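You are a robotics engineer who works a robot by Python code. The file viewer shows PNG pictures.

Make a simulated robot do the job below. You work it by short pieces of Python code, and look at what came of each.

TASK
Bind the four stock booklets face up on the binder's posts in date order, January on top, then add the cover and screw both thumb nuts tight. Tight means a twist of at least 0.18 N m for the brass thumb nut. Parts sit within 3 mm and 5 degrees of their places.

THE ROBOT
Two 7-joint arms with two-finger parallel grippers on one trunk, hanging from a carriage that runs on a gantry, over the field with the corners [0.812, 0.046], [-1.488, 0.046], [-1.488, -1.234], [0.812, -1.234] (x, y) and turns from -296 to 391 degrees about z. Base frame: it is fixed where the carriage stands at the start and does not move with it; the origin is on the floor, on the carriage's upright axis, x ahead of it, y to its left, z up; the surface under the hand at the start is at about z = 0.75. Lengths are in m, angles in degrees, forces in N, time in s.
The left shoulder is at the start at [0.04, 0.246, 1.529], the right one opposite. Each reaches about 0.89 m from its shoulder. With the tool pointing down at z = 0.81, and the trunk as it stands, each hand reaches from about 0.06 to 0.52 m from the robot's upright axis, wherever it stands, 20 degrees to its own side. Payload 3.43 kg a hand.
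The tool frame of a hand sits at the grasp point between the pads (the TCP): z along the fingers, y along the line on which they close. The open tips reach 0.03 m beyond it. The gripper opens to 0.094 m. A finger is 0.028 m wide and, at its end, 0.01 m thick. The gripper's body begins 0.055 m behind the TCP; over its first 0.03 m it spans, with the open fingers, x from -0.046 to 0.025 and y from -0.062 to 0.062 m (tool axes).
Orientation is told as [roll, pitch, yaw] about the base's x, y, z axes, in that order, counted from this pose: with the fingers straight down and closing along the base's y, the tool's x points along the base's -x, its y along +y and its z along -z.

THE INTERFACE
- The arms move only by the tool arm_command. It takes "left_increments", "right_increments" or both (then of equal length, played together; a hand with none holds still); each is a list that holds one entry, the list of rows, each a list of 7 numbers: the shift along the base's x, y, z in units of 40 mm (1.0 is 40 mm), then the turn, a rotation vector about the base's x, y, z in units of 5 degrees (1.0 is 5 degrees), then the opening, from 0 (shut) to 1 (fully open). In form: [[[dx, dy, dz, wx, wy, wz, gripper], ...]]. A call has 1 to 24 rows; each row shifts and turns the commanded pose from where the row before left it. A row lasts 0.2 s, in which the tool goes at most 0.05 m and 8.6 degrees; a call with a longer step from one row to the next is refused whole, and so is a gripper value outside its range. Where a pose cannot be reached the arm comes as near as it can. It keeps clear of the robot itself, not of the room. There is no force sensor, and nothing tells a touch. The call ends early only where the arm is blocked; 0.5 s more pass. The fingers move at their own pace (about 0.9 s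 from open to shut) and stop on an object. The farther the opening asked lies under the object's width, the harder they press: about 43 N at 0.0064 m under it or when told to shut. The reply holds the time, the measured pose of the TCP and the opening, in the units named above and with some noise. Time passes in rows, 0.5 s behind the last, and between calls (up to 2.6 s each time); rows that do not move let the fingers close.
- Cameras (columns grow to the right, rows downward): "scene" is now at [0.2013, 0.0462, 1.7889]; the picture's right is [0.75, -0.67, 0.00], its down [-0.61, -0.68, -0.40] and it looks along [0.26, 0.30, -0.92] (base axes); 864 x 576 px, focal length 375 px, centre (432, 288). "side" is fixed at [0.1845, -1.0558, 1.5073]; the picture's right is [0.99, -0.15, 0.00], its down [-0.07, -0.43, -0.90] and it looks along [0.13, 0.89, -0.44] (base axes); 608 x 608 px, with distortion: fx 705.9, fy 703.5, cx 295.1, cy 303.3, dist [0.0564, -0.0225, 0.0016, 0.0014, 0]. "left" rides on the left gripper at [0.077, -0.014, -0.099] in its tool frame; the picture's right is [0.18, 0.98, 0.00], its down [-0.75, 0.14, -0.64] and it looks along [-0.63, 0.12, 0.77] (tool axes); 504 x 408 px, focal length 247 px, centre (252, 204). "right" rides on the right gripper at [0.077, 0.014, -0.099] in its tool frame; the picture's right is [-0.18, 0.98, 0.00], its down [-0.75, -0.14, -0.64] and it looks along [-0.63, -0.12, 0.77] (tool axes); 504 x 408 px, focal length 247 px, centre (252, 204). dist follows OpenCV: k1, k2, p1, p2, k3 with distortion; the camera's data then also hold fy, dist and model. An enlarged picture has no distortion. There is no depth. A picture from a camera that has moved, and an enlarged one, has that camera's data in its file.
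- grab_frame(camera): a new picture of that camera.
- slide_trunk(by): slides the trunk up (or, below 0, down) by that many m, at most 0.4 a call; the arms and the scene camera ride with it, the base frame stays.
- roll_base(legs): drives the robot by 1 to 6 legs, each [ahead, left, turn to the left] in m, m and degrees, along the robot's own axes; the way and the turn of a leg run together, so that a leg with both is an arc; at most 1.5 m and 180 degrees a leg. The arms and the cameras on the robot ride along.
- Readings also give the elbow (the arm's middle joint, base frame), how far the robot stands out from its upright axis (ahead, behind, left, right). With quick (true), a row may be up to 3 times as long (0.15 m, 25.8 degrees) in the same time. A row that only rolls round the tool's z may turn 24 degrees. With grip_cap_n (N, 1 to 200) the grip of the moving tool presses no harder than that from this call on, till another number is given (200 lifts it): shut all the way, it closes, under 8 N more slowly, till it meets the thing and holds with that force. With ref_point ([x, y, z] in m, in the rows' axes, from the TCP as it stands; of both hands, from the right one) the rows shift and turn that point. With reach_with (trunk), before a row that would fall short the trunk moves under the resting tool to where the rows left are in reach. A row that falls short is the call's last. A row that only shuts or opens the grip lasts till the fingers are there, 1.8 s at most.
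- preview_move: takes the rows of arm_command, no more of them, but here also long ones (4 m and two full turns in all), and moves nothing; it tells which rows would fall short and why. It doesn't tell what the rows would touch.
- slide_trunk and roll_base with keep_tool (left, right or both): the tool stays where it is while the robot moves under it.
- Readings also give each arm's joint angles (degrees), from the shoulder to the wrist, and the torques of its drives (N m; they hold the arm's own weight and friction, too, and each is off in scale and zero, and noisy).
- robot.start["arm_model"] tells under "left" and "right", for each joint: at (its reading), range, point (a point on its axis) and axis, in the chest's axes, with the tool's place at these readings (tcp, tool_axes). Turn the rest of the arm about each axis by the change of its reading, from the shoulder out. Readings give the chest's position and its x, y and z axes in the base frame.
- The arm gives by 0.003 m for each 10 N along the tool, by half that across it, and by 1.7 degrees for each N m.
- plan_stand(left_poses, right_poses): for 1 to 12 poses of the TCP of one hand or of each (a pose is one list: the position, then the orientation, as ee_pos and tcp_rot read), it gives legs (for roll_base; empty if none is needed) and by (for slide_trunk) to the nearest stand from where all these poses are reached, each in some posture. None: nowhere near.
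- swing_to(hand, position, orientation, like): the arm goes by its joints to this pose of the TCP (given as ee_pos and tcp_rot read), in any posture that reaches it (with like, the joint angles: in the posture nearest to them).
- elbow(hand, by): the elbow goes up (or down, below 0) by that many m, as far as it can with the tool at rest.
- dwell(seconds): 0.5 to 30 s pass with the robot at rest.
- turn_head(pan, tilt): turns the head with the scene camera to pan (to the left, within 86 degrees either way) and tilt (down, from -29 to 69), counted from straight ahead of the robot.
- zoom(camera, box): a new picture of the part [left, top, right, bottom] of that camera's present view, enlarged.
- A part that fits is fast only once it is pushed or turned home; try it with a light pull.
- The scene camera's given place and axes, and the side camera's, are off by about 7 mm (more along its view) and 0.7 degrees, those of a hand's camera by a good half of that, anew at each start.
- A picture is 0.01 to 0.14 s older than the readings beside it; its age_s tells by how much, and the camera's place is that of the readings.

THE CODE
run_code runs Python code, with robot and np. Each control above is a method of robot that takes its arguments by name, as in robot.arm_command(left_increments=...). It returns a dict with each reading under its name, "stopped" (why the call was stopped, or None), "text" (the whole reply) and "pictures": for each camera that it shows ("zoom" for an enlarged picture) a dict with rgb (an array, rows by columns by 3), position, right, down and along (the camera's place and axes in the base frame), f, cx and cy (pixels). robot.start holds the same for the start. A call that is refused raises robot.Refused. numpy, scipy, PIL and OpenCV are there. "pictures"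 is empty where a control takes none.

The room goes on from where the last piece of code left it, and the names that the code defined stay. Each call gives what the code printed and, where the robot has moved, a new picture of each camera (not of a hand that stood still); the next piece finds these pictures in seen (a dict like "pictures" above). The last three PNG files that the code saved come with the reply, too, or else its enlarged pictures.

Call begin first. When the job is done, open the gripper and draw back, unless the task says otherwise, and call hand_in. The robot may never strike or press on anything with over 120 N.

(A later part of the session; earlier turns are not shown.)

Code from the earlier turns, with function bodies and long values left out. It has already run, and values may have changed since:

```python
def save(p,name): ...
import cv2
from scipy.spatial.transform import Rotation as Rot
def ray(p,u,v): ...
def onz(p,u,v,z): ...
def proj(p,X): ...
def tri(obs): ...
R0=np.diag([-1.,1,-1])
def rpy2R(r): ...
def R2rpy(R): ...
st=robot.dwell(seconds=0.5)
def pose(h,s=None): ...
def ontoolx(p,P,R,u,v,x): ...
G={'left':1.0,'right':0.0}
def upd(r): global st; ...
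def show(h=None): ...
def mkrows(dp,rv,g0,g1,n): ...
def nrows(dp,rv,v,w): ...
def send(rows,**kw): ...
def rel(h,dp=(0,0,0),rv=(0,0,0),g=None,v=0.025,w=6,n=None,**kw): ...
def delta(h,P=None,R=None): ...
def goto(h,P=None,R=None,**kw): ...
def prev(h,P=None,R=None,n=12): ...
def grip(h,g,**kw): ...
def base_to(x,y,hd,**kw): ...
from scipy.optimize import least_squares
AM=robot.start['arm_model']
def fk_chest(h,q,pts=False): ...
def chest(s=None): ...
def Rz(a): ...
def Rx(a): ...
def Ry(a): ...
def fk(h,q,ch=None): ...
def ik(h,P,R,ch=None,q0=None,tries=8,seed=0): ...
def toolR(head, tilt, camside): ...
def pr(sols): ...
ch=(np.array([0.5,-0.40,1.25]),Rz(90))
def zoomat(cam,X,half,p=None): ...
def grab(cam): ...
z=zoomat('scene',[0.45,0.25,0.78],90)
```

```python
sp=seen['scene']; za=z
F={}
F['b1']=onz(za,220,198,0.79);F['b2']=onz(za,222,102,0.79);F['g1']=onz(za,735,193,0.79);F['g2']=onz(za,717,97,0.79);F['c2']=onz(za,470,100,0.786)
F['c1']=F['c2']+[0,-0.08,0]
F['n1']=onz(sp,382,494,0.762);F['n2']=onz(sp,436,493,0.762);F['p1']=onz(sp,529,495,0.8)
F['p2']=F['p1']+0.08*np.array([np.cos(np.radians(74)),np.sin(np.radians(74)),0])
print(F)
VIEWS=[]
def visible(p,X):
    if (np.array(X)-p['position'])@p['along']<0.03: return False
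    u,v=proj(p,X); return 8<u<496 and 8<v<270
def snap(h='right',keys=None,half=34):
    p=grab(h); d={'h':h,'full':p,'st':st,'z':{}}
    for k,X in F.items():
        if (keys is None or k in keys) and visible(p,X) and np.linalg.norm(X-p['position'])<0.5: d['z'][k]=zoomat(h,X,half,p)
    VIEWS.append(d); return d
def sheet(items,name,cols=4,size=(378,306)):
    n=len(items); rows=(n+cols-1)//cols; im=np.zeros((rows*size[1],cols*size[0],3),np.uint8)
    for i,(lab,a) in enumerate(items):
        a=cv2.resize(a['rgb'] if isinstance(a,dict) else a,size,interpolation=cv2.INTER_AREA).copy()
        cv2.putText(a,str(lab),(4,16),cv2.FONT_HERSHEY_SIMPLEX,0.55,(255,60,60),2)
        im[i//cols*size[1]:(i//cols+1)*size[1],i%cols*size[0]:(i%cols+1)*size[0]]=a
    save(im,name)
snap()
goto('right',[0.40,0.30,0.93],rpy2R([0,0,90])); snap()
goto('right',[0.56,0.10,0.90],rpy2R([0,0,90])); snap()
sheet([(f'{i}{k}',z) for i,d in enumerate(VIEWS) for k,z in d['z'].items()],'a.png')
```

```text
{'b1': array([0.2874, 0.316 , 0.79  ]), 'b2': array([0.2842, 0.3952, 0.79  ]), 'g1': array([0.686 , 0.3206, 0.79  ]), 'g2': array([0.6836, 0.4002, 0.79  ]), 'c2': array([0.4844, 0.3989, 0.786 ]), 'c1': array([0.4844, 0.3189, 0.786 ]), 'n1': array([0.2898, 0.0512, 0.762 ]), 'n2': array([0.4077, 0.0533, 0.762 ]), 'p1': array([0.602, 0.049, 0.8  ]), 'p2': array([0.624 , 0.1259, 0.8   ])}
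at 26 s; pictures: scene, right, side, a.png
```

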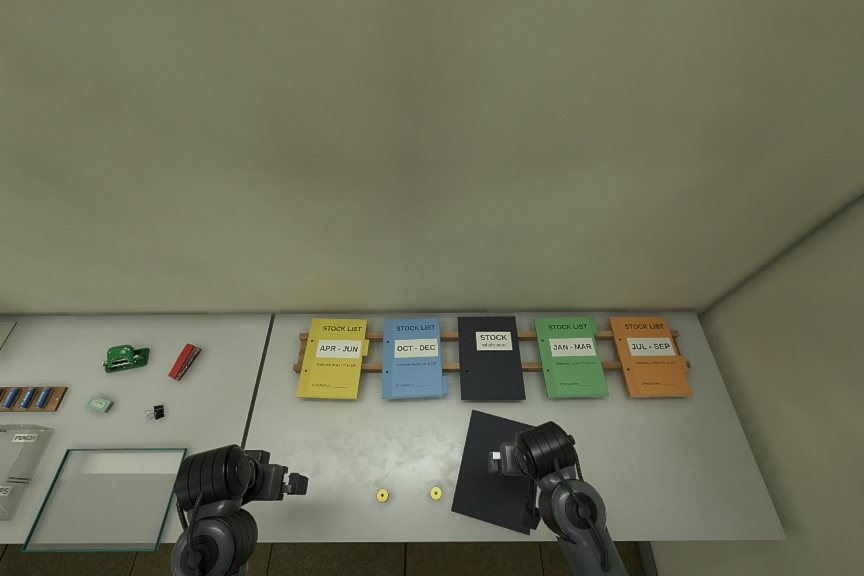

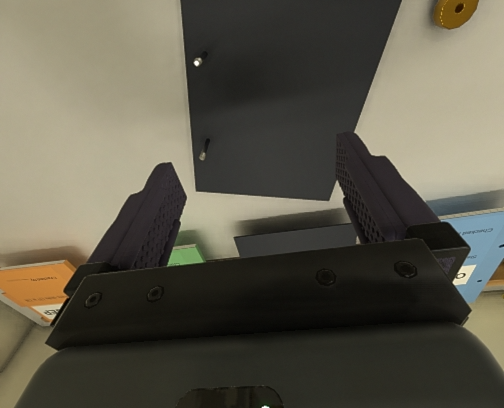

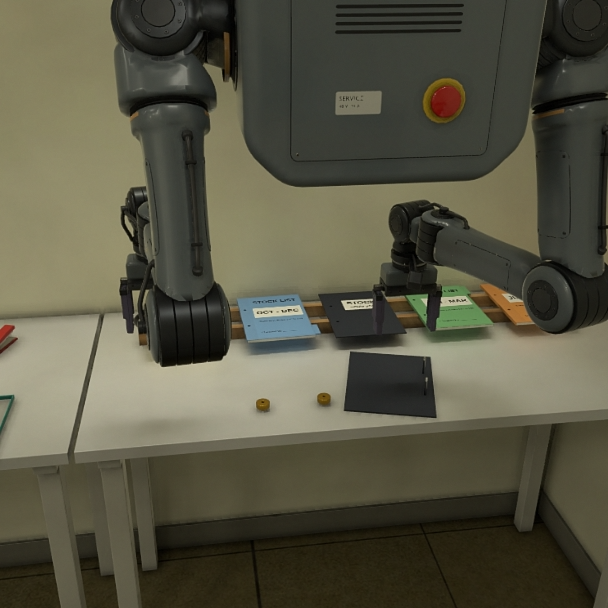

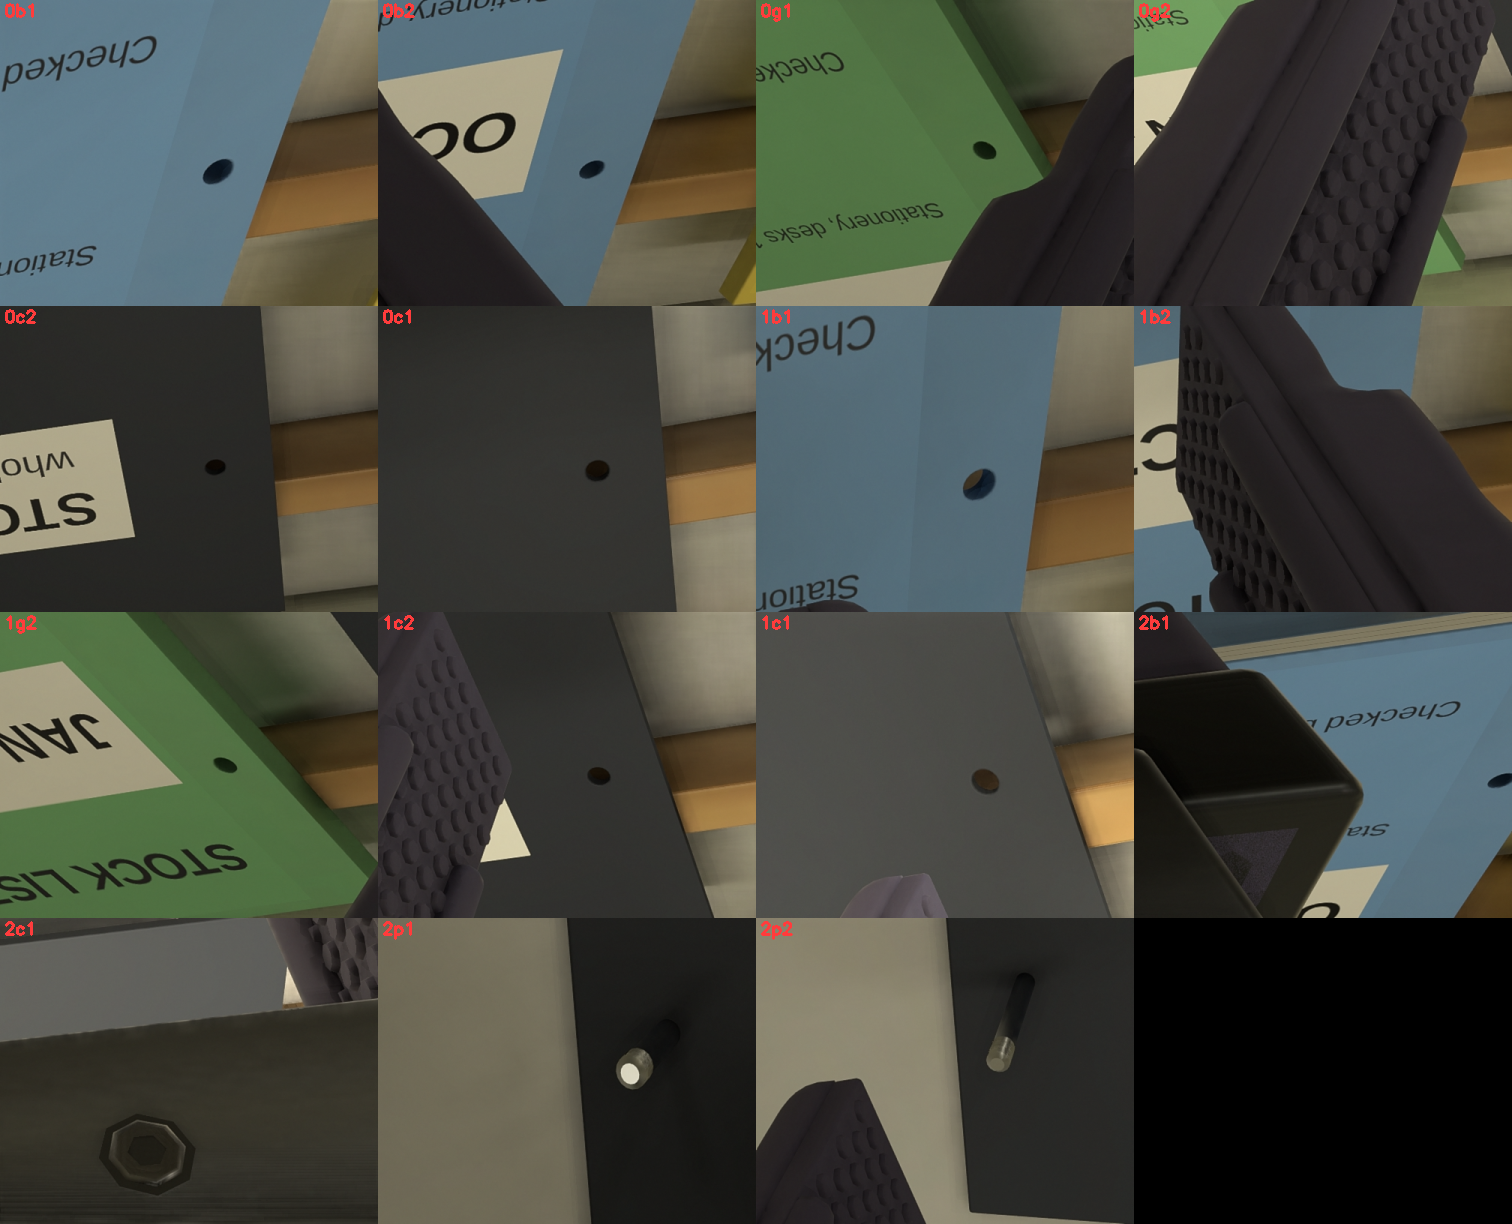

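```python
F['p1']=np.array([0.60,0.045,0.795]);F['p2']=np.array([0.622,0.122,0.795])
for k in ['b1','b2','g1','g2','c1','c2']: F[k]=F[k]+[-0.004,0,-0.004]
n0=len(VIEWS)
for P,rpy in [([0.56,0.06,0.88],[0,0,20]),([0.52,0.08,0.90],[0,0,-20]),([0.56,0.04,0.90],[0,0,90]),([0.60,0.10,0.88],[0,0,170]),([0.44,0.06,0.90],[0,0,175]),([0.36,0.08,0.88],[0,0,110])]:
    goto('right',P,rpy2R(rpy),w=8); show('right'); snap(keys=['p1','p2','n1','n2'])
sheet([(f'{i}{k}',z) for i,d in enumerate(VIEWS) if i>=n0 for k,z in d['z'].items()],'a.png')
```

```text
right [0.5614, 0.0582, 0.8782] [0.0, -0.3, 20.0] op 0.0937 q [-22.9, 11.7, -27.3, 114.0, 29.6, -88.2, 69.9] elb [0.6995, -0.2646, 1.108]
right [0.5194, 0.0793, 0.9006] [0.2, 0.2, -20.3] op 0.0937 q [-10.8, 15.6, -43.0, 112.0, 48.2, -94.8, 107.2] elb [0.7183, -0.1996, 1.1011]
right [0.559, 0.0402, 0.9015] [-0.2, 0.2, 90.6] op 0.0937 q [-27.4, 12.4, -22.2, 120.3, 4.9, -90.6, 19.9] elb [0.7098, -0.29, 1.1198]
right [0.6022, 0.1006, 0.8802] [0.3, 0.2, 169.7] op 0.0937 q [-20.2, 0.2, -0.7, 110.2, -31.5, -90.4, -47.6] elb [0.6476, -0.2481, 1.102]
right [0.4391, 0.0597, 0.8995] [-0.2, -0.4, 175.0] op 0.0937 q [-13.6, 6.8, -33.8, 109.2, -25.9, -94.3, -24.9] elb [0.67, -0.215, 1.0932]
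right [0.359, 0.082, 0.8812] [0.1, 0.0, 109.9] op 0.0937 q [-1.9, 2.5, -50.8, 95.0, 5.3, -92.0, 25.7] elb [0.6331, -0.1529, 1.0884]
at 40 s; pictures: scene, right, side, a.png
```

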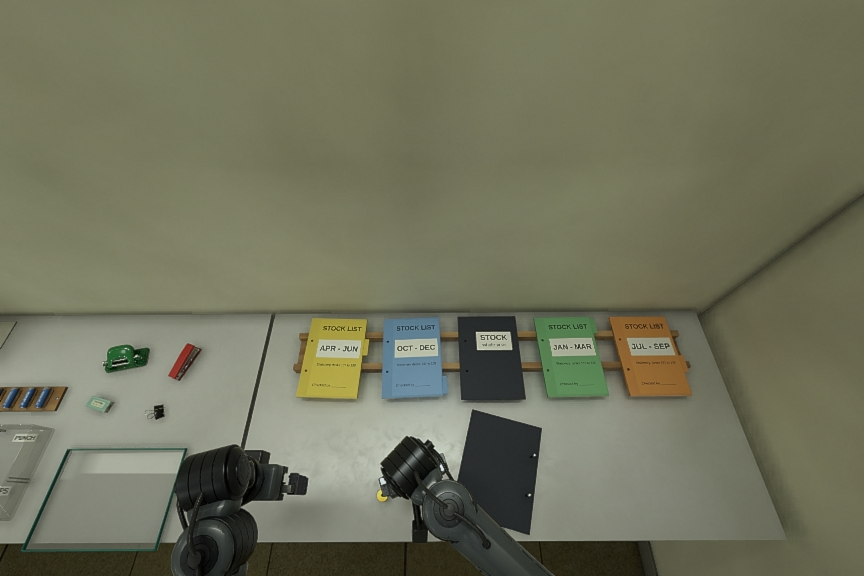

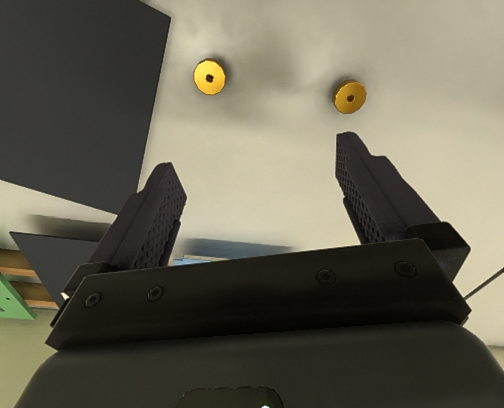

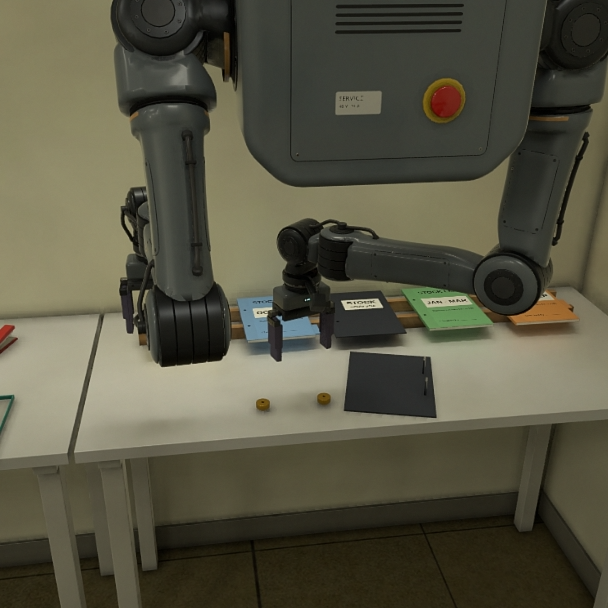

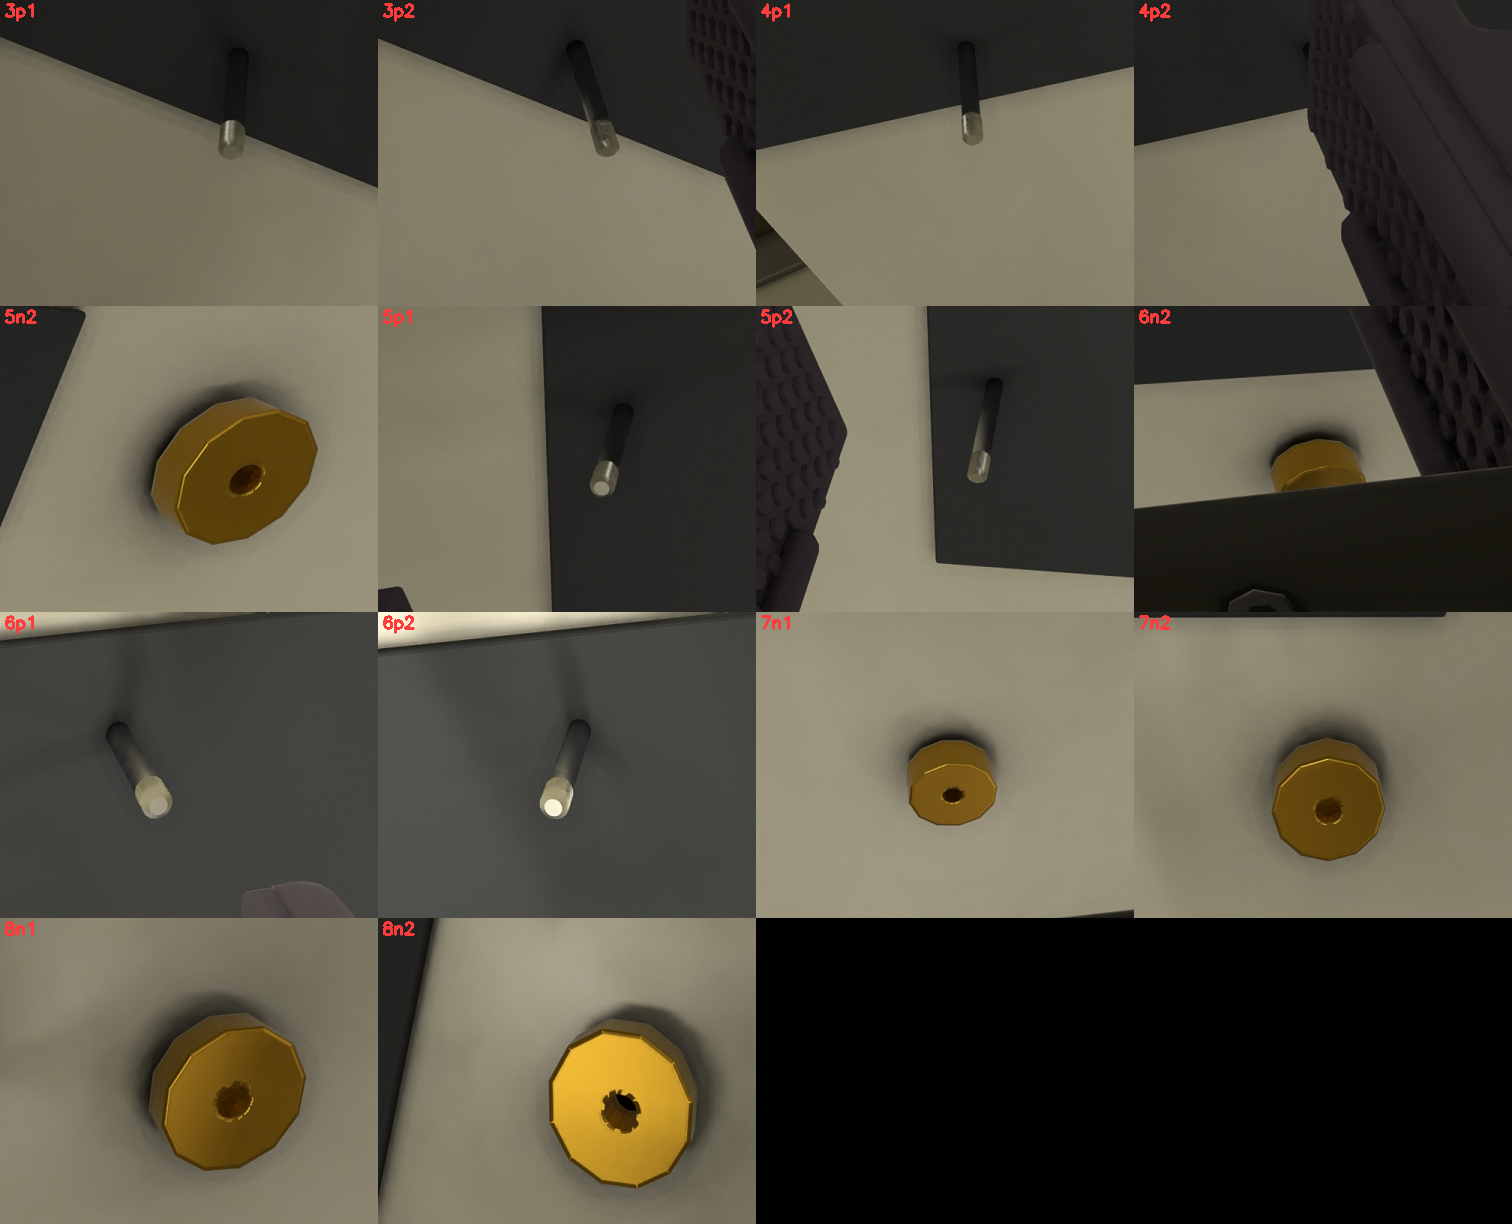

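```python
OBS=[(0,'b1',218,171),(0,'b2',214,169),(0,'g1',228,150),(0,'c2',215,161),(0,'c1',219,164),(1,'b1',223,178),(1,'g2',225,153),(1,'c2',220,163),(1,'c1',229,169),(2,'b1',366,168),(2,'p1',252,155),(2,'p2',241,144),
(3,'p1',231,150),(3,'p2',229,149),(4,'p1',216,139),(5,'n2',247,174),(5,'p1',223,182),(5,'p2',221,171),(6,'p1',158,195),(6,'p2',175,195),(7,'n1',197,183),(7,'n2',194,198),(8,'n1',234,183),(8,'n2',243,193)]
OBS=[(VIEWS[i]['z'][k],k,(u+.5)*4/3,(v+.5)*4/3,i) for i,k,u,v in OBS]
def corr(p,c):
    C=np.c_[p['right'],p['down'],p['along']]; U,_,Vt=np.linalg.svd(C); C=U@Vt
    C2=C@Rot.from_rotvec(c[3:6]).as_matrix()
    q=dict(p); q['position']=np.array(p['position'])+C@c[:3]; q['right'],q['down'],q['along']=C2.T
    return q
def ba(OBS,minobs=2):
    keys=[k for k in F if sum(o[1]==k for o in OBS)>=minobs]
    ob=[o for o in OBS if o[1] in keys]
    def f(x):
        out=[]
        for p,k,u,v,i in ob:
            q=corr(p,x[:6]); X=x[6+3*keys.index(k):9+3*keys.index(k)]
            out+=list((proj(q,X)-[u,v])/p['f']*np.linalg.norm(X-q['position'])*1000/0.3)
        return np.r_[out,x[:3]/0.004,x[3:6]/0.007]
    o=least_squares(f,np.r_[np.zeros(6),np.concatenate([F[k] for k in keys])])
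    cov=np.linalg.inv(o.jac.T@o.jac); sd=np.sqrt(np.diag(cov))
    print('cam',o.x[:3]*1000,np.degrees(o.x[3:6]),'sd',sd[:3]*1000,np.degrees(sd[3:6]))
    for j,k in enumerate(keys): print(k,o.x[6+3*j:9+3*j],sd[6+3*j:9+3*j]*1000)
    print([(a[4],a[1],np.round(r*0.3,2).tolist()) for a,r in zip(ob,o.fun[:-6].reshape(-1,2))])
    return o.x[:6],{k:o.x[6+3*j:9+3*j] for j,k in enumerate(keys)}
cR,FF=ba(OBS)
print(np.linalg.norm(FF['p1']-FF['p2']),np.linalg.norm(FF['c1']-FF['c2']))
for d in VIEWS:
    P,R=pose('right',d['st']); p=d['full']; Pf,Rf,_=fk('right',d['st']['right_joint angles'],chest(d['st']))
    print(R.T@(p['position']-P),R.T@p['along'], 'camTCP-ee',(p['position']-R@[0.077,0.014,-0.099]-P)*1000,'fk-ee',(Pf-P)*1000)
```

```text
cam [ 2.017  -0.6425  0.852 ] [ 0.3967 -0.9357 -0.3871] sd [0.5485 2.5734 3.0323] [0.1117 0.118  0.0822]
b1 [0.2809 0.322  0.7837] [0.4405 0.4794 3.9763]
c2 [0.4801 0.4022 0.7828] [0.358  0.8173 4.0363]
c1 [0.4799 0.3227 0.7824] [0.3285 0.5132 4.027 ]
n1 [0.2827 0.0535 0.7623] [0.5593 0.2701 4.0167]
n2 [0.4    0.0567 0.7623] [0.2202 0.2446 3.9587]
p1 [0.5964 0.051  0.793 ] [0.1732 0.1567 3.9763]
p2 [0.6178 0.1279 0.7927] [0.2199 0.2353 3.9676]
[(0, 'b1', [0.31, 0.47]), (0, 'c2', [-0.06, 0.57]), (0, 'c1', [-0.1, 0.58]), (1, 'b1', [-0.07, -0.47]), (1, 'c2', [0.06, -0.57]), (1, 'c1', [0.09, -0.56]), (2, 'b1', [-0.24, -0.05]), (2, 'p1', [-1.28, 1.34]), (2, 'p2', [-0.93, 0.78]), (3, 'p1', [0.01, -0.85]), (3, 'p2', [0.28, -0.6]), (4, 'p1', [-0.64, -0.44]), (5, 'n2', [0.09, -0.1]), (5, 'p1', [0.61, 0.35]), (5, 'p2', [0.45, 0.07]), (6, 'p1', [1.02, -0.35]), (6, 'p2', [0.7, -0.3]), (7, 'n1', [-0.04, 0.02]), (7, 'n2', [-0.15, -0.07]), (8, 'n1', [-0.0, -0.03]), (8, 'n2', [-0.05, 0.03])]
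0.07974675263657574 0.07946655522059762
[ 0.0779  0.0146 -0.0976] [-0.6311 -0.1191  0.7665] camTCP-ee [-0.5728 -0.8729 -1.3585] fk-ee [1.7223 1.0681 0.0437]
[ 0.077   0.0142 -0.0993] [-0.6315 -0.1205  0.7659] camTCP-ee [-0.1728  0.0271  0.3415] fk-ee [1.6849 2.0583 1.0046]
[ 0.079   0.0149 -0.0997] [-0.6304 -0.1181  0.7673] camTCP-ee [-0.8818 -2.0275  0.7092] fk-ee [2.0701 0.4826 1.0722]
[ 0.0773  0.0129 -0.0999] [-0.6312 -0.117   0.7668] camTCP-ee [ 0.1307 -1.1432  0.9045] fk-ee [0.6992 1.4102 1.037 ]
[ 0.0772  0.0148 -0.1007] [-0.6317 -0.1163  0.7664] camTCP-ee [0.0556 0.7998 1.6836] fk-ee [0.4684 1.5565 1.4371]
[ 0.078   0.0142 -0.0987] [-0.6306 -0.1198  0.7667] camTCP-ee [-0.158  -0.9999 -0.3187] fk-ee [0.7548 1.7778 0.2249]
[ 0.0764  0.0145 -0.0973] [-0.6319 -0.1199  0.7657] camTCP-ee [-0.7079 -0.43   -1.7401] fk-ee [ 0.2311  0.4562 -0.4818]
[ 0.0771  0.0155 -0.0994] [-0.6305 -0.118   0.7672] camTCP-ee [-0.043  -1.5381  0.3894] fk-ee [0.673  0.4789 0.6819]
[ 0.0781  0.0142 -0.0982] [-0.6298 -0.1196  0.7676] camTCP-ee [ 0.1923 -1.0913 -0.8243] fk-ee [ 2.0914  0.6709 -1.0312]
at 40 s; pictures: none, as the robot has not moved
```

```python
F.update(FF)
goto('right',[0.55,0.08,0.98],rpy2R([0,0,90]))
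base_to(0.40,-0.42,90); show()
c,C=chest()
PR=c+C@[0.45,-0.22,-0.33]; PL=c+C@[0.45,0.22,-0.33]
sr=ik('right',PR,toolR(90,0,-1)); pr(sr)
sl=ik('left',PL,toolR(90,0,1)); pr(sl)
prev('right',PR,toolR(90,0,-1),n=20); prev('left',PL,toolR(90,0,1),n=20);
```

```text
left [0.1088, -0.1536, 0.9576] [0.0, -0.1, 90.0] op 0.0939 q [-28.1, -2.3, 6.8, 128.1, 7.0, -100.0, -14.0] elb [0.1639, -0.511, 1.1181]
right [0.5473, -0.1398, 0.9757] [-0.2, 0.2, 90.2] op 0.0937 q [-18.8, 11.8, -24.8, 126.9, 8.3, -105.2, 18.9] elb [0.6987, -0.4603, 1.1003]
base [0.3993, -0.4216, 89.8] chest [0.3986, -0.4193, 1.43] t 44.2
    [ -5.  42. -54. 119.  59. -12. -72.] marg 25 elbow [ 0.8543 -0.3856  1.1619]
    [-16.  34. -38. 120.  45.  -7. -77.] marg 24 elbow [ 0.8168 -0.4382  1.1422]
    [-26.  17. -19. 121.  24.  -3. -85.] marg 23 elbow [ 0.7346 -0.497   1.1234]
    [-16.  33. -37. 120.  46.  -7. -77.] marg 24 elbow [-0.0181 -0.4373  1.1415]
    [ -4.  43. -56. 119.  60. -12. -72.] marg 24 elbow [-0.0587 -0.379   1.1632]
    [-23.  25. -27. 120.  34.  -5. -81.] marg 24 elbow [ 0.0241 -0.4734  1.1294]
right hand would fall short: row 20 (row 20: joint 3, 6 at its end (1 is at the shoulder); short by 0.01 m and 6.0 degrees; another posture of the arm reaches the last pose; with reach_with the robot looks for a place from which the rows are in reach)
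left hand would fall short: row 20 (row 20: joint 3, 6 at its end (1 is at the shoulder); short by 0.009 m and 5.0 degrees; another posture of the arm reaches the last pose; with reach_with the robot looks for a place from which the rows are in reach)
at 44 s; pictures: scene, right, left, side
```

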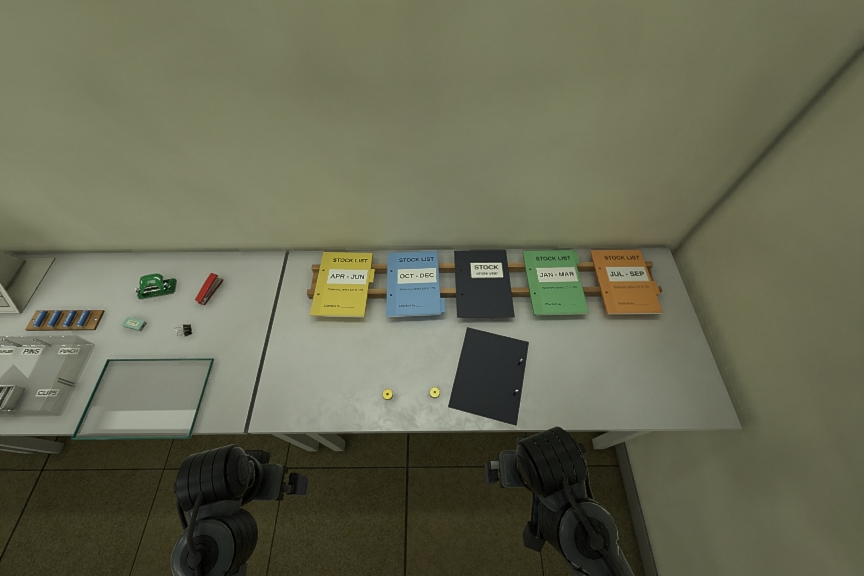

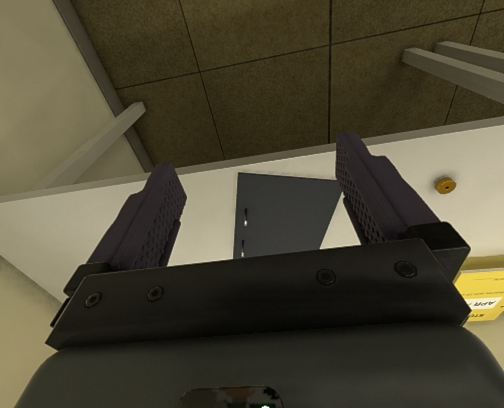

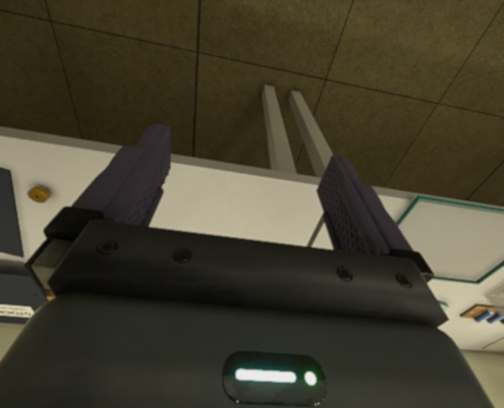

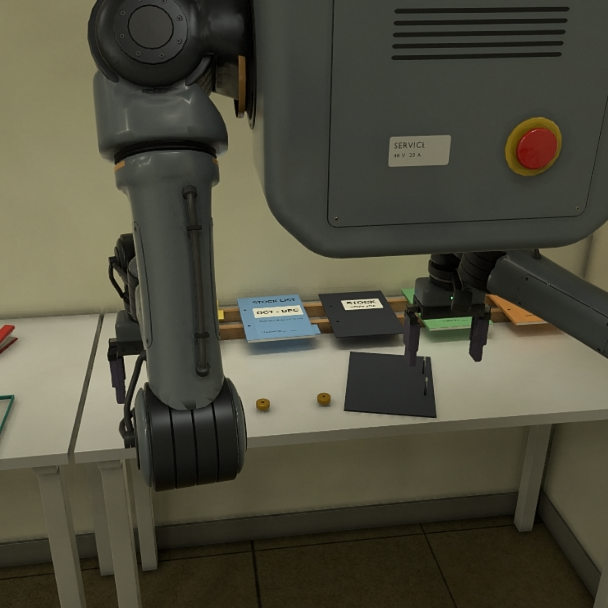

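```python
def swing(h,P,R,like=None):
    kw={} if like is None else {'like':[float(x) for x in like]}
    return upd(robot.swing_to(hand=h,position=[float(x) for x in P],orientation=[float(x) for x in R2rpy(R)],**kw))
sp=grab('scene')
ZR={}
for k,x in zip(['y','b','c','g','o'],[0.14,0.345,0.545,0.745,0.95]):
    ZR[k]=zoomat('scene',[x,0.355,0.785],48,sp)
ZR['bind']=zoomat('scene',[0.55,0.10,0.76],56,sp)
sheet(list(ZR.items()),'a.png',cols=2,size=(864,576))
print(R2rpy(toolR(90,0,-1)),R2rpy(toolR(90,0,1)))
swing('right',PR,toolR(90,0,-1),[-16,34,-38,120,45,-7,-77]); swing('left',PL,toolR(90,0,1),[-16,34,-38,120,45,-7,-77]); show()
```

```text
[ -90.    0. -180.] [90.  0.  0.]
left [0.1788, 0.0296, 1.0988] [90.2, 0.2, 0.1] op 0.0939 q [-17.0, 32.7, -36.6, 119.8, 45.0, -6.9, -77.4] elb [-0.0128, -0.4397, 1.1412]
right [0.6198, 0.0312, 1.0999] [-89.9, 0.2, 179.8] op 0.0937 q [-16.3, 33.4, -37.4, 119.9, 45.4, -7.6, -77.0] elb [0.8166, -0.4376, 1.1403]
base [0.3993, -0.4227, 90.1] chest [0.3986, -0.4194, 1.4305] t 49.7
at 50 s; pictures: scene, right, left, side, a.png
```

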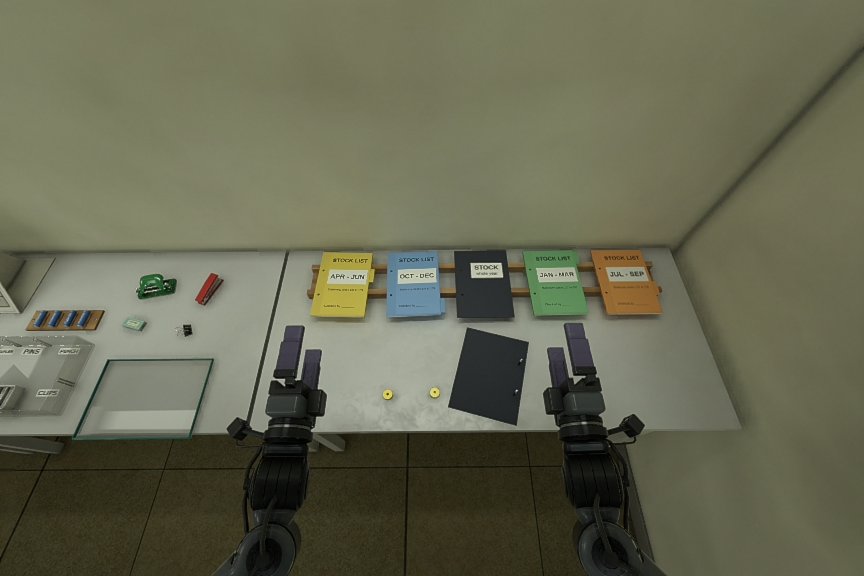

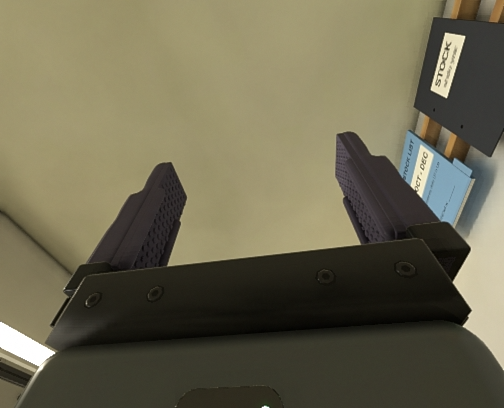

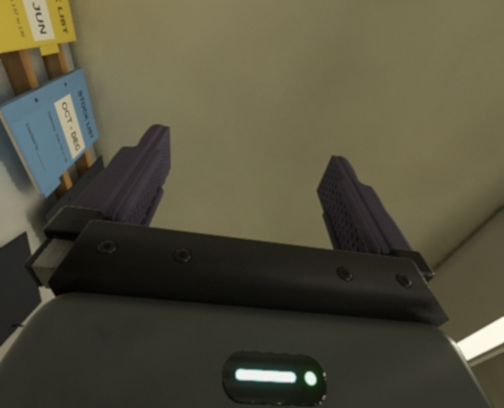

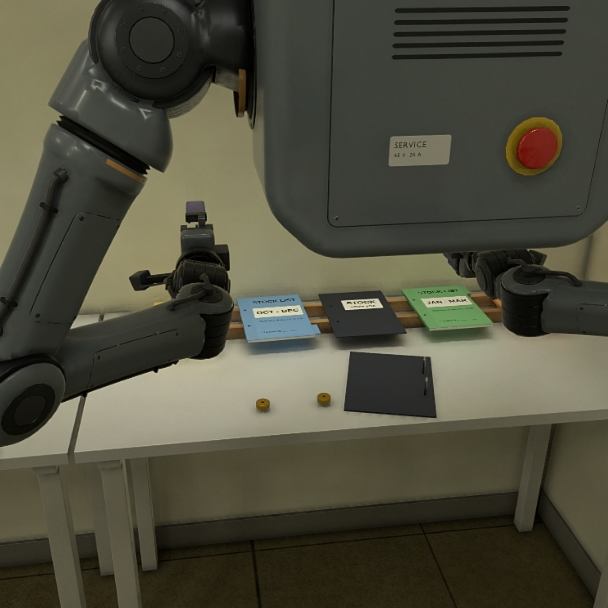

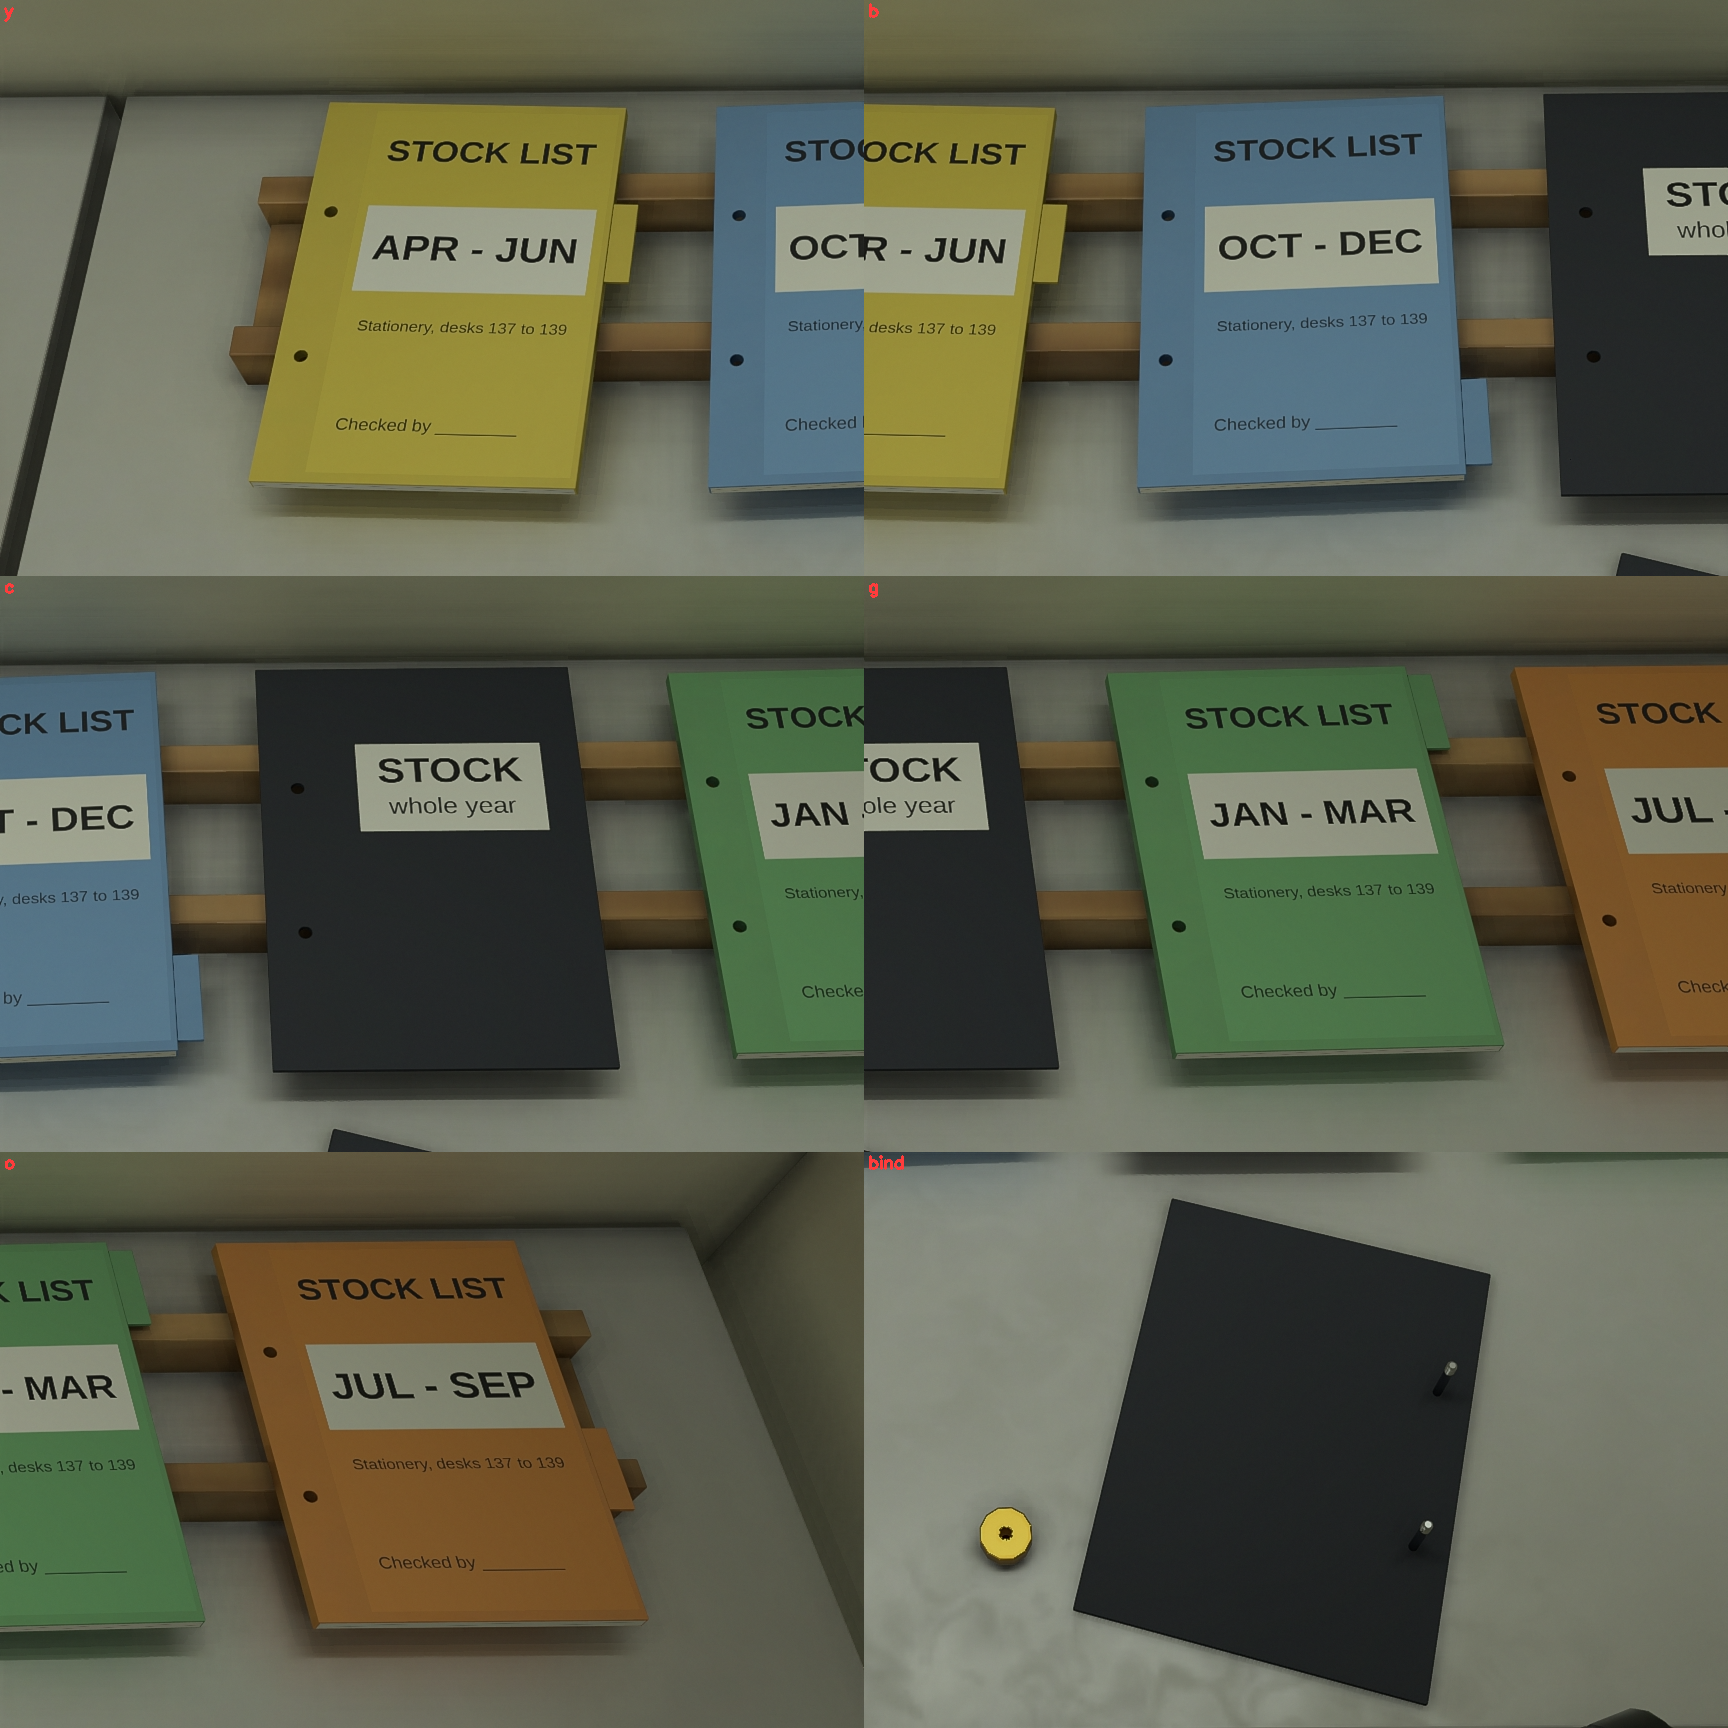

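```python
so=[(ZR['b'],'b1',1165-864,360),(ZR['c'],'c1',305,932-576),(ZR['c'],'c2',297,788-576),(ZR['bind'],'n2',1006-864,1532-1152),(ZR['bind'],'p1',1428-864,1524-1152),(ZR['bind'],'p2',1452-864,1365-1152),(sp,'n1',387.5,394)]
def fitcam(so,sig=0.001,sp_=0.007,sr_=0.012):
    def f(x):
        out=[]
        for p,k,u,v in so:
            q=corr(p,x);X=F[k] if isinstance(k,str) else k
            out+=list((proj(q,X)-[u+.5,v+.5])/p['f']*np.linalg.norm(X-q['position'])/sig)
        return np.r_[out,x[:3]/sp_,x[3:]/sr_]
    o=least_squares(f,np.zeros(6)); print(o.x[:3]*1000,np.degrees(o.x[3:]),np.round(o.fun[:-6]*sig*1000,1)); return o.x
cS=fitcam(so)
pts={'y':[(249,481),(577,487),(626,108),(330,102),(300,356),(331,211)],
'b':[(274,487),(602,474),(579,96),(282,107),(301,360),(304,215)],
'c':[(273,494),(620,491),(568,91),(255,94),(305,356),(297,212)],
'g':[(313,477),(640,468),(541,90),(245,97),(315,350),(288,206)],
'o':[(319,470),(648,466),(515,88),(216,92),(310,344),(270,200)]}
BK={}
for k,v in pts.items():
    q=corr(ZR[k],cS); a=np.array([onz(q,u+.5,w+.5,0.7815 if k=='c' else 0.7845) for u,w in v]); BK[k]=a
    print(k,a[:,:2].round(4).tolist(),'w',np.linalg.norm(a[1]-a[0]).round(4),'l',np.linalg.norm(a[3]-a[0]).round(4),'ang',np.degrees(np.arctan2(*(a[3]-a[0]+a[2]-a[1])[1::-1])).round(1))
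q=corr(ZR['bind'],cS); a=np.array([onz(q,u-864,w-1152,0.753) for u,w in [(1074,1609),(1427,1704),(1491,1274),(1172,1198)]]); print(a,np.linalg.norm(a[1]-a[0]),np.linalg.norm(a[3]-a[0]),np.degrees(np.arctan2(*(a[3]-a[0]+a[2]-a[1])[1::-1])));BK['bind']=a
q=corr(ZR['b'],cS); print('rails',[onz(q,640,v,0.7785) for v in (170,195,319,347)], onz(q,640,377,0.75))
q=corr(sp,cS); print('table edge',onz(q,300,432,0.75),onz(q,540,431,0.75),onz(q,741,429,0.75))
```

```text
[-2.5976 -1.6264 -0.1207] [ 0.1139 -0.0819  0.6704] [ 0.   0.4 -0.  -0.1  0.2 -0.1  0.5  0.7 -0.1 -0.2  0.   0.1 -0.6 -0.8]
y [[0.0639, 0.2626], [0.2123, 0.2576], [0.2198, 0.466], [0.0721, 0.4718], [0.0778, 0.3269], [0.0813, 0.4071]] w 0.1485 l 0.2094 ang 87.9
b [[0.2718, 0.2568], [0.4193, 0.2614], [0.4125, 0.4704], [0.265, 0.4659], [0.281, 0.322], [0.2788, 0.402]] w 0.1477 l 0.2092 ang 91.9
c [[0.462, 0.2523], [0.6179, 0.2518], [0.6186, 0.4726], [0.4625, 0.4731], [0.4799, 0.3231], [0.4801, 0.4028]] w 0.1559 l 0.2207 ang 89.8
g [[0.6709, 0.2566], [0.8183, 0.2592], [0.8151, 0.4681], [0.6679, 0.466], [0.6814, 0.3219], [0.6801, 0.4015]] w 0.1475 l 0.2095 ang 90.8
o [[0.8692, 0.2575], [1.0169, 0.2576], [1.0175, 0.4664], [0.8692, 0.4661], [0.8809, 0.3224], [0.881, 0.4021]] w 0.1478 l 0.2086 ang 89.9
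[[ 0.4313  0.0231  0.753 ]
 [ 0.5944 -0.022   0.753 ]
 [ 0.6539  0.1911  0.753 ]
 [ 0.4902  0.2364  0.753 ]] 0.1691727207129832 0.22136828651657195 74.47994402474386
rails [array([0.4415, 0.4301, 0.7785]), array([0.4411, 0.4155, 0.7785]), array([0.439 , 0.3456, 0.7785]), array([0.4385, 0.3305, 0.7785])] [0.4393 0.33   0.75  ]
table edge [ 0.0755 -0.0308  0.75  ] [ 0.649  -0.0347  0.75  ] [ 1.1278 -0.0354  0.75  ]
at 50 s; pictures: none, as the robot has not moved
```

```python
upd(robot.slide_trunk(by=-0.16))
base_to(0.14,-0.29,90); show()
def edge(k):
    a=BK[k]; m=(a[0]+a[1])/2; ang=np.degrees(np.arctan2(*(a[3]-a[0]+a[2]-a[1])[1::-1])); return m,ang,np.array([np.cos(np.radians(ang)),np.sin(np.radians(ang)),0])
m,ang,u=edge('b')
P=m-0.05*u; P[2]=0.815
prev('right',P,toolR(ang,16,-1))
goto('right',P,toolR(ang,16,-1),g=0.028/0.094); show('right')
save(robot.zoom(camera='right',box=[140,40,360,220])['pictures']['zoom'],'a.png')
```

```text
left [-0.0724, 0.1631, 0.9395] [90.1, -0.1, -0.1] op 0.0939 q [-16.5, 33.1, -37.3, 119.8, 45.5, -7.1, -77.1] elb [-0.2721, -0.3068, 0.9811]
right [0.3672, 0.1608, 0.9397] [-89.9, 0.2, 179.6] op 0.0937 q [-16.6, 33.2, -37.1, 119.9, 45.1, -7.4, -77.2] elb [0.56, -0.3112, 0.9825]
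base [0.1443, -0.2882, 89.7] chest [0.144, -0.288, 1.2703] t 54.4
every row is in reach
right [0.3462, 0.2098, 0.8148] [-74.2, -0.1, -178.5] op 0.0284 q [-7.5, 26.6, -37.9, 100.4, 33.6, -15.2, -69.1] elb [0.5282, -0.268, 0.9567]
at 56 s; pictures: scene, right, left, side, a.png
```

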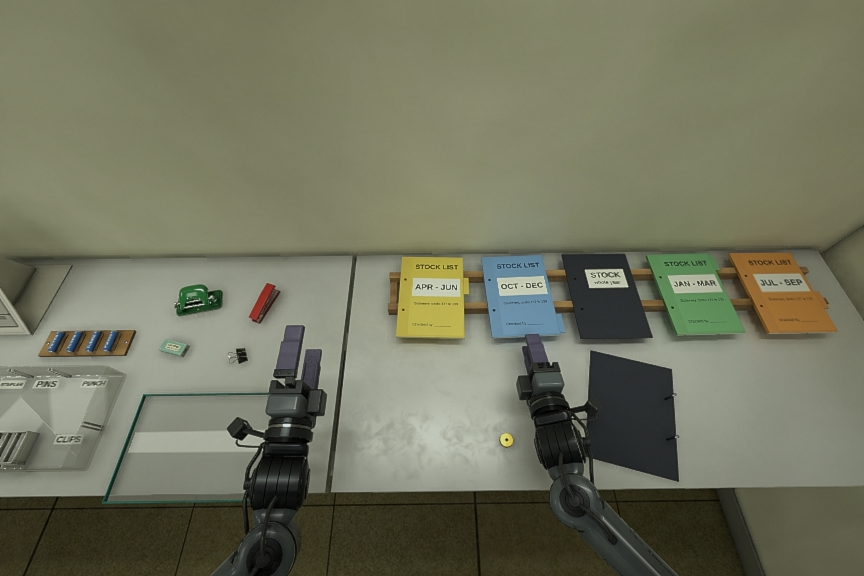

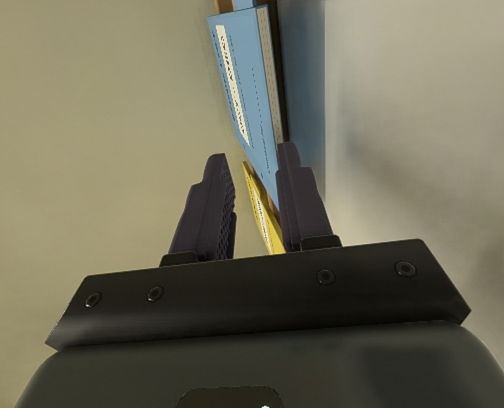

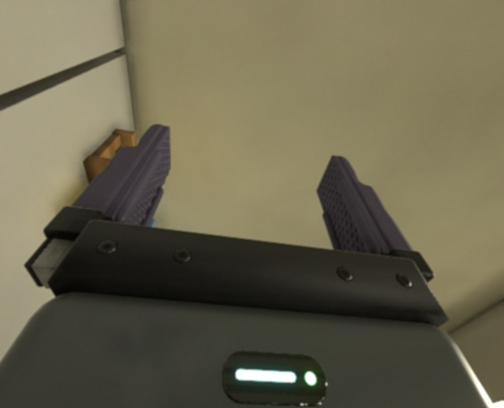

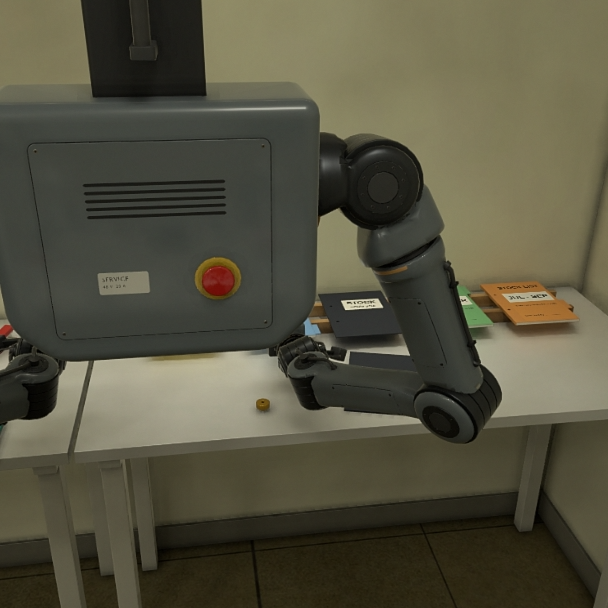

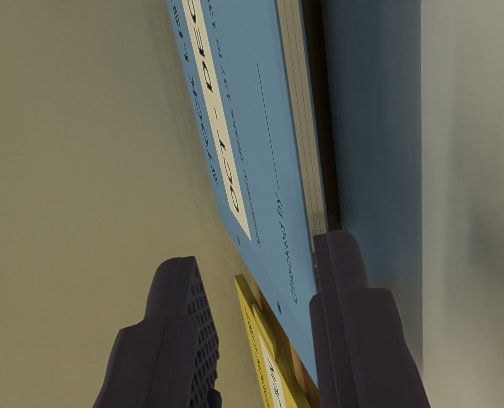

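```python
def onplane(p,u,v,X0,n):
    o,d=ray(p,u,v); return o+d*((np.array(X0)-o)@n)/(d@n)
z1=robot.zoom(camera='right',box=[222,0,306,68])['pictures']['zoom']
z2=robot.zoom(camera='right',box=[200,120,324,220])['pictures']['zoom']
sheet([('z1',z1),('z2',z2)],'a.png',cols=2,size=(756,612))
def profile(p,v,u0,u1):
    row=p['rgb'][v-1:v+2,u0:u1].astype(float).mean(0); g=np.linalg.norm(row[2:]-row[:-2],axis=1)
    return [(u0+i+1,int(g[i])) for i in range(1,len(g)-1) if g[i]>=g[i-1] and g[i]>g[i+1] and g[i]>14]
q=corr(z1,cR)
for v in (100,380):
    for uu,g in profile(z1,v,150,420): print(v,uu,g,onplane(q,uu+.5,v+.5,m,u),onplane(q,uu+.5,v+.5,[0,0.33,0],np.array([0,1,0])))
```

```text
100 207 27 [0.4155 0.2614 0.7842] [0.4109 0.33   0.7654]
100 214 80 [0.4154 0.2614 0.7836] [0.4107 0.33   0.7645]
100 231 35 [0.4151 0.2614 0.7821] [0.4103 0.33   0.7624]
100 234 31 [0.4151 0.2614 0.7819] [0.4102 0.33   0.762 ]
100 251 40 [0.4148 0.2614 0.7804] [0.4098 0.33   0.7599]
100 253 41 [0.4148 0.2614 0.7802] [0.4098 0.33   0.7596]
100 272 76 [0.4144 0.2614 0.7786] [0.4093 0.33   0.7572]
100 281 54 [0.4143 0.2614 0.7778] [0.4091 0.33   0.756 ]
100 338 39 [0.4133 0.2613 0.7728] [0.4076 0.33   0.7487]
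380 247 28 [0.3945 0.2607 0.7843] [0.38   0.33   0.7652]
380 253 81 [0.3943 0.2607 0.7837] [0.3798 0.33   0.7644]
380 269 34 [0.394  0.2607 0.7822] [0.3793 0.33   0.7622]
380 271 29 [0.3939 0.2607 0.782 ] [0.3792 0.33   0.7619]
380 287 43 [0.3936 0.2607 0.7805] [0.3787 0.33   0.7597]
380 289 41 [0.3935 0.2607 0.7803] [0.3787 0.33   0.7594]
380 307 84 [0.3932 0.2607 0.7786] [0.3781 0.33   0.7568]
380 315 62 [0.393  0.2607 0.7778] [0.3778 0.33   0.7557]
380 363 33 [0.3919 0.2606 0.7731] [0.3762 0.33   0.7489]
at 56 s; pictures: a.png
```

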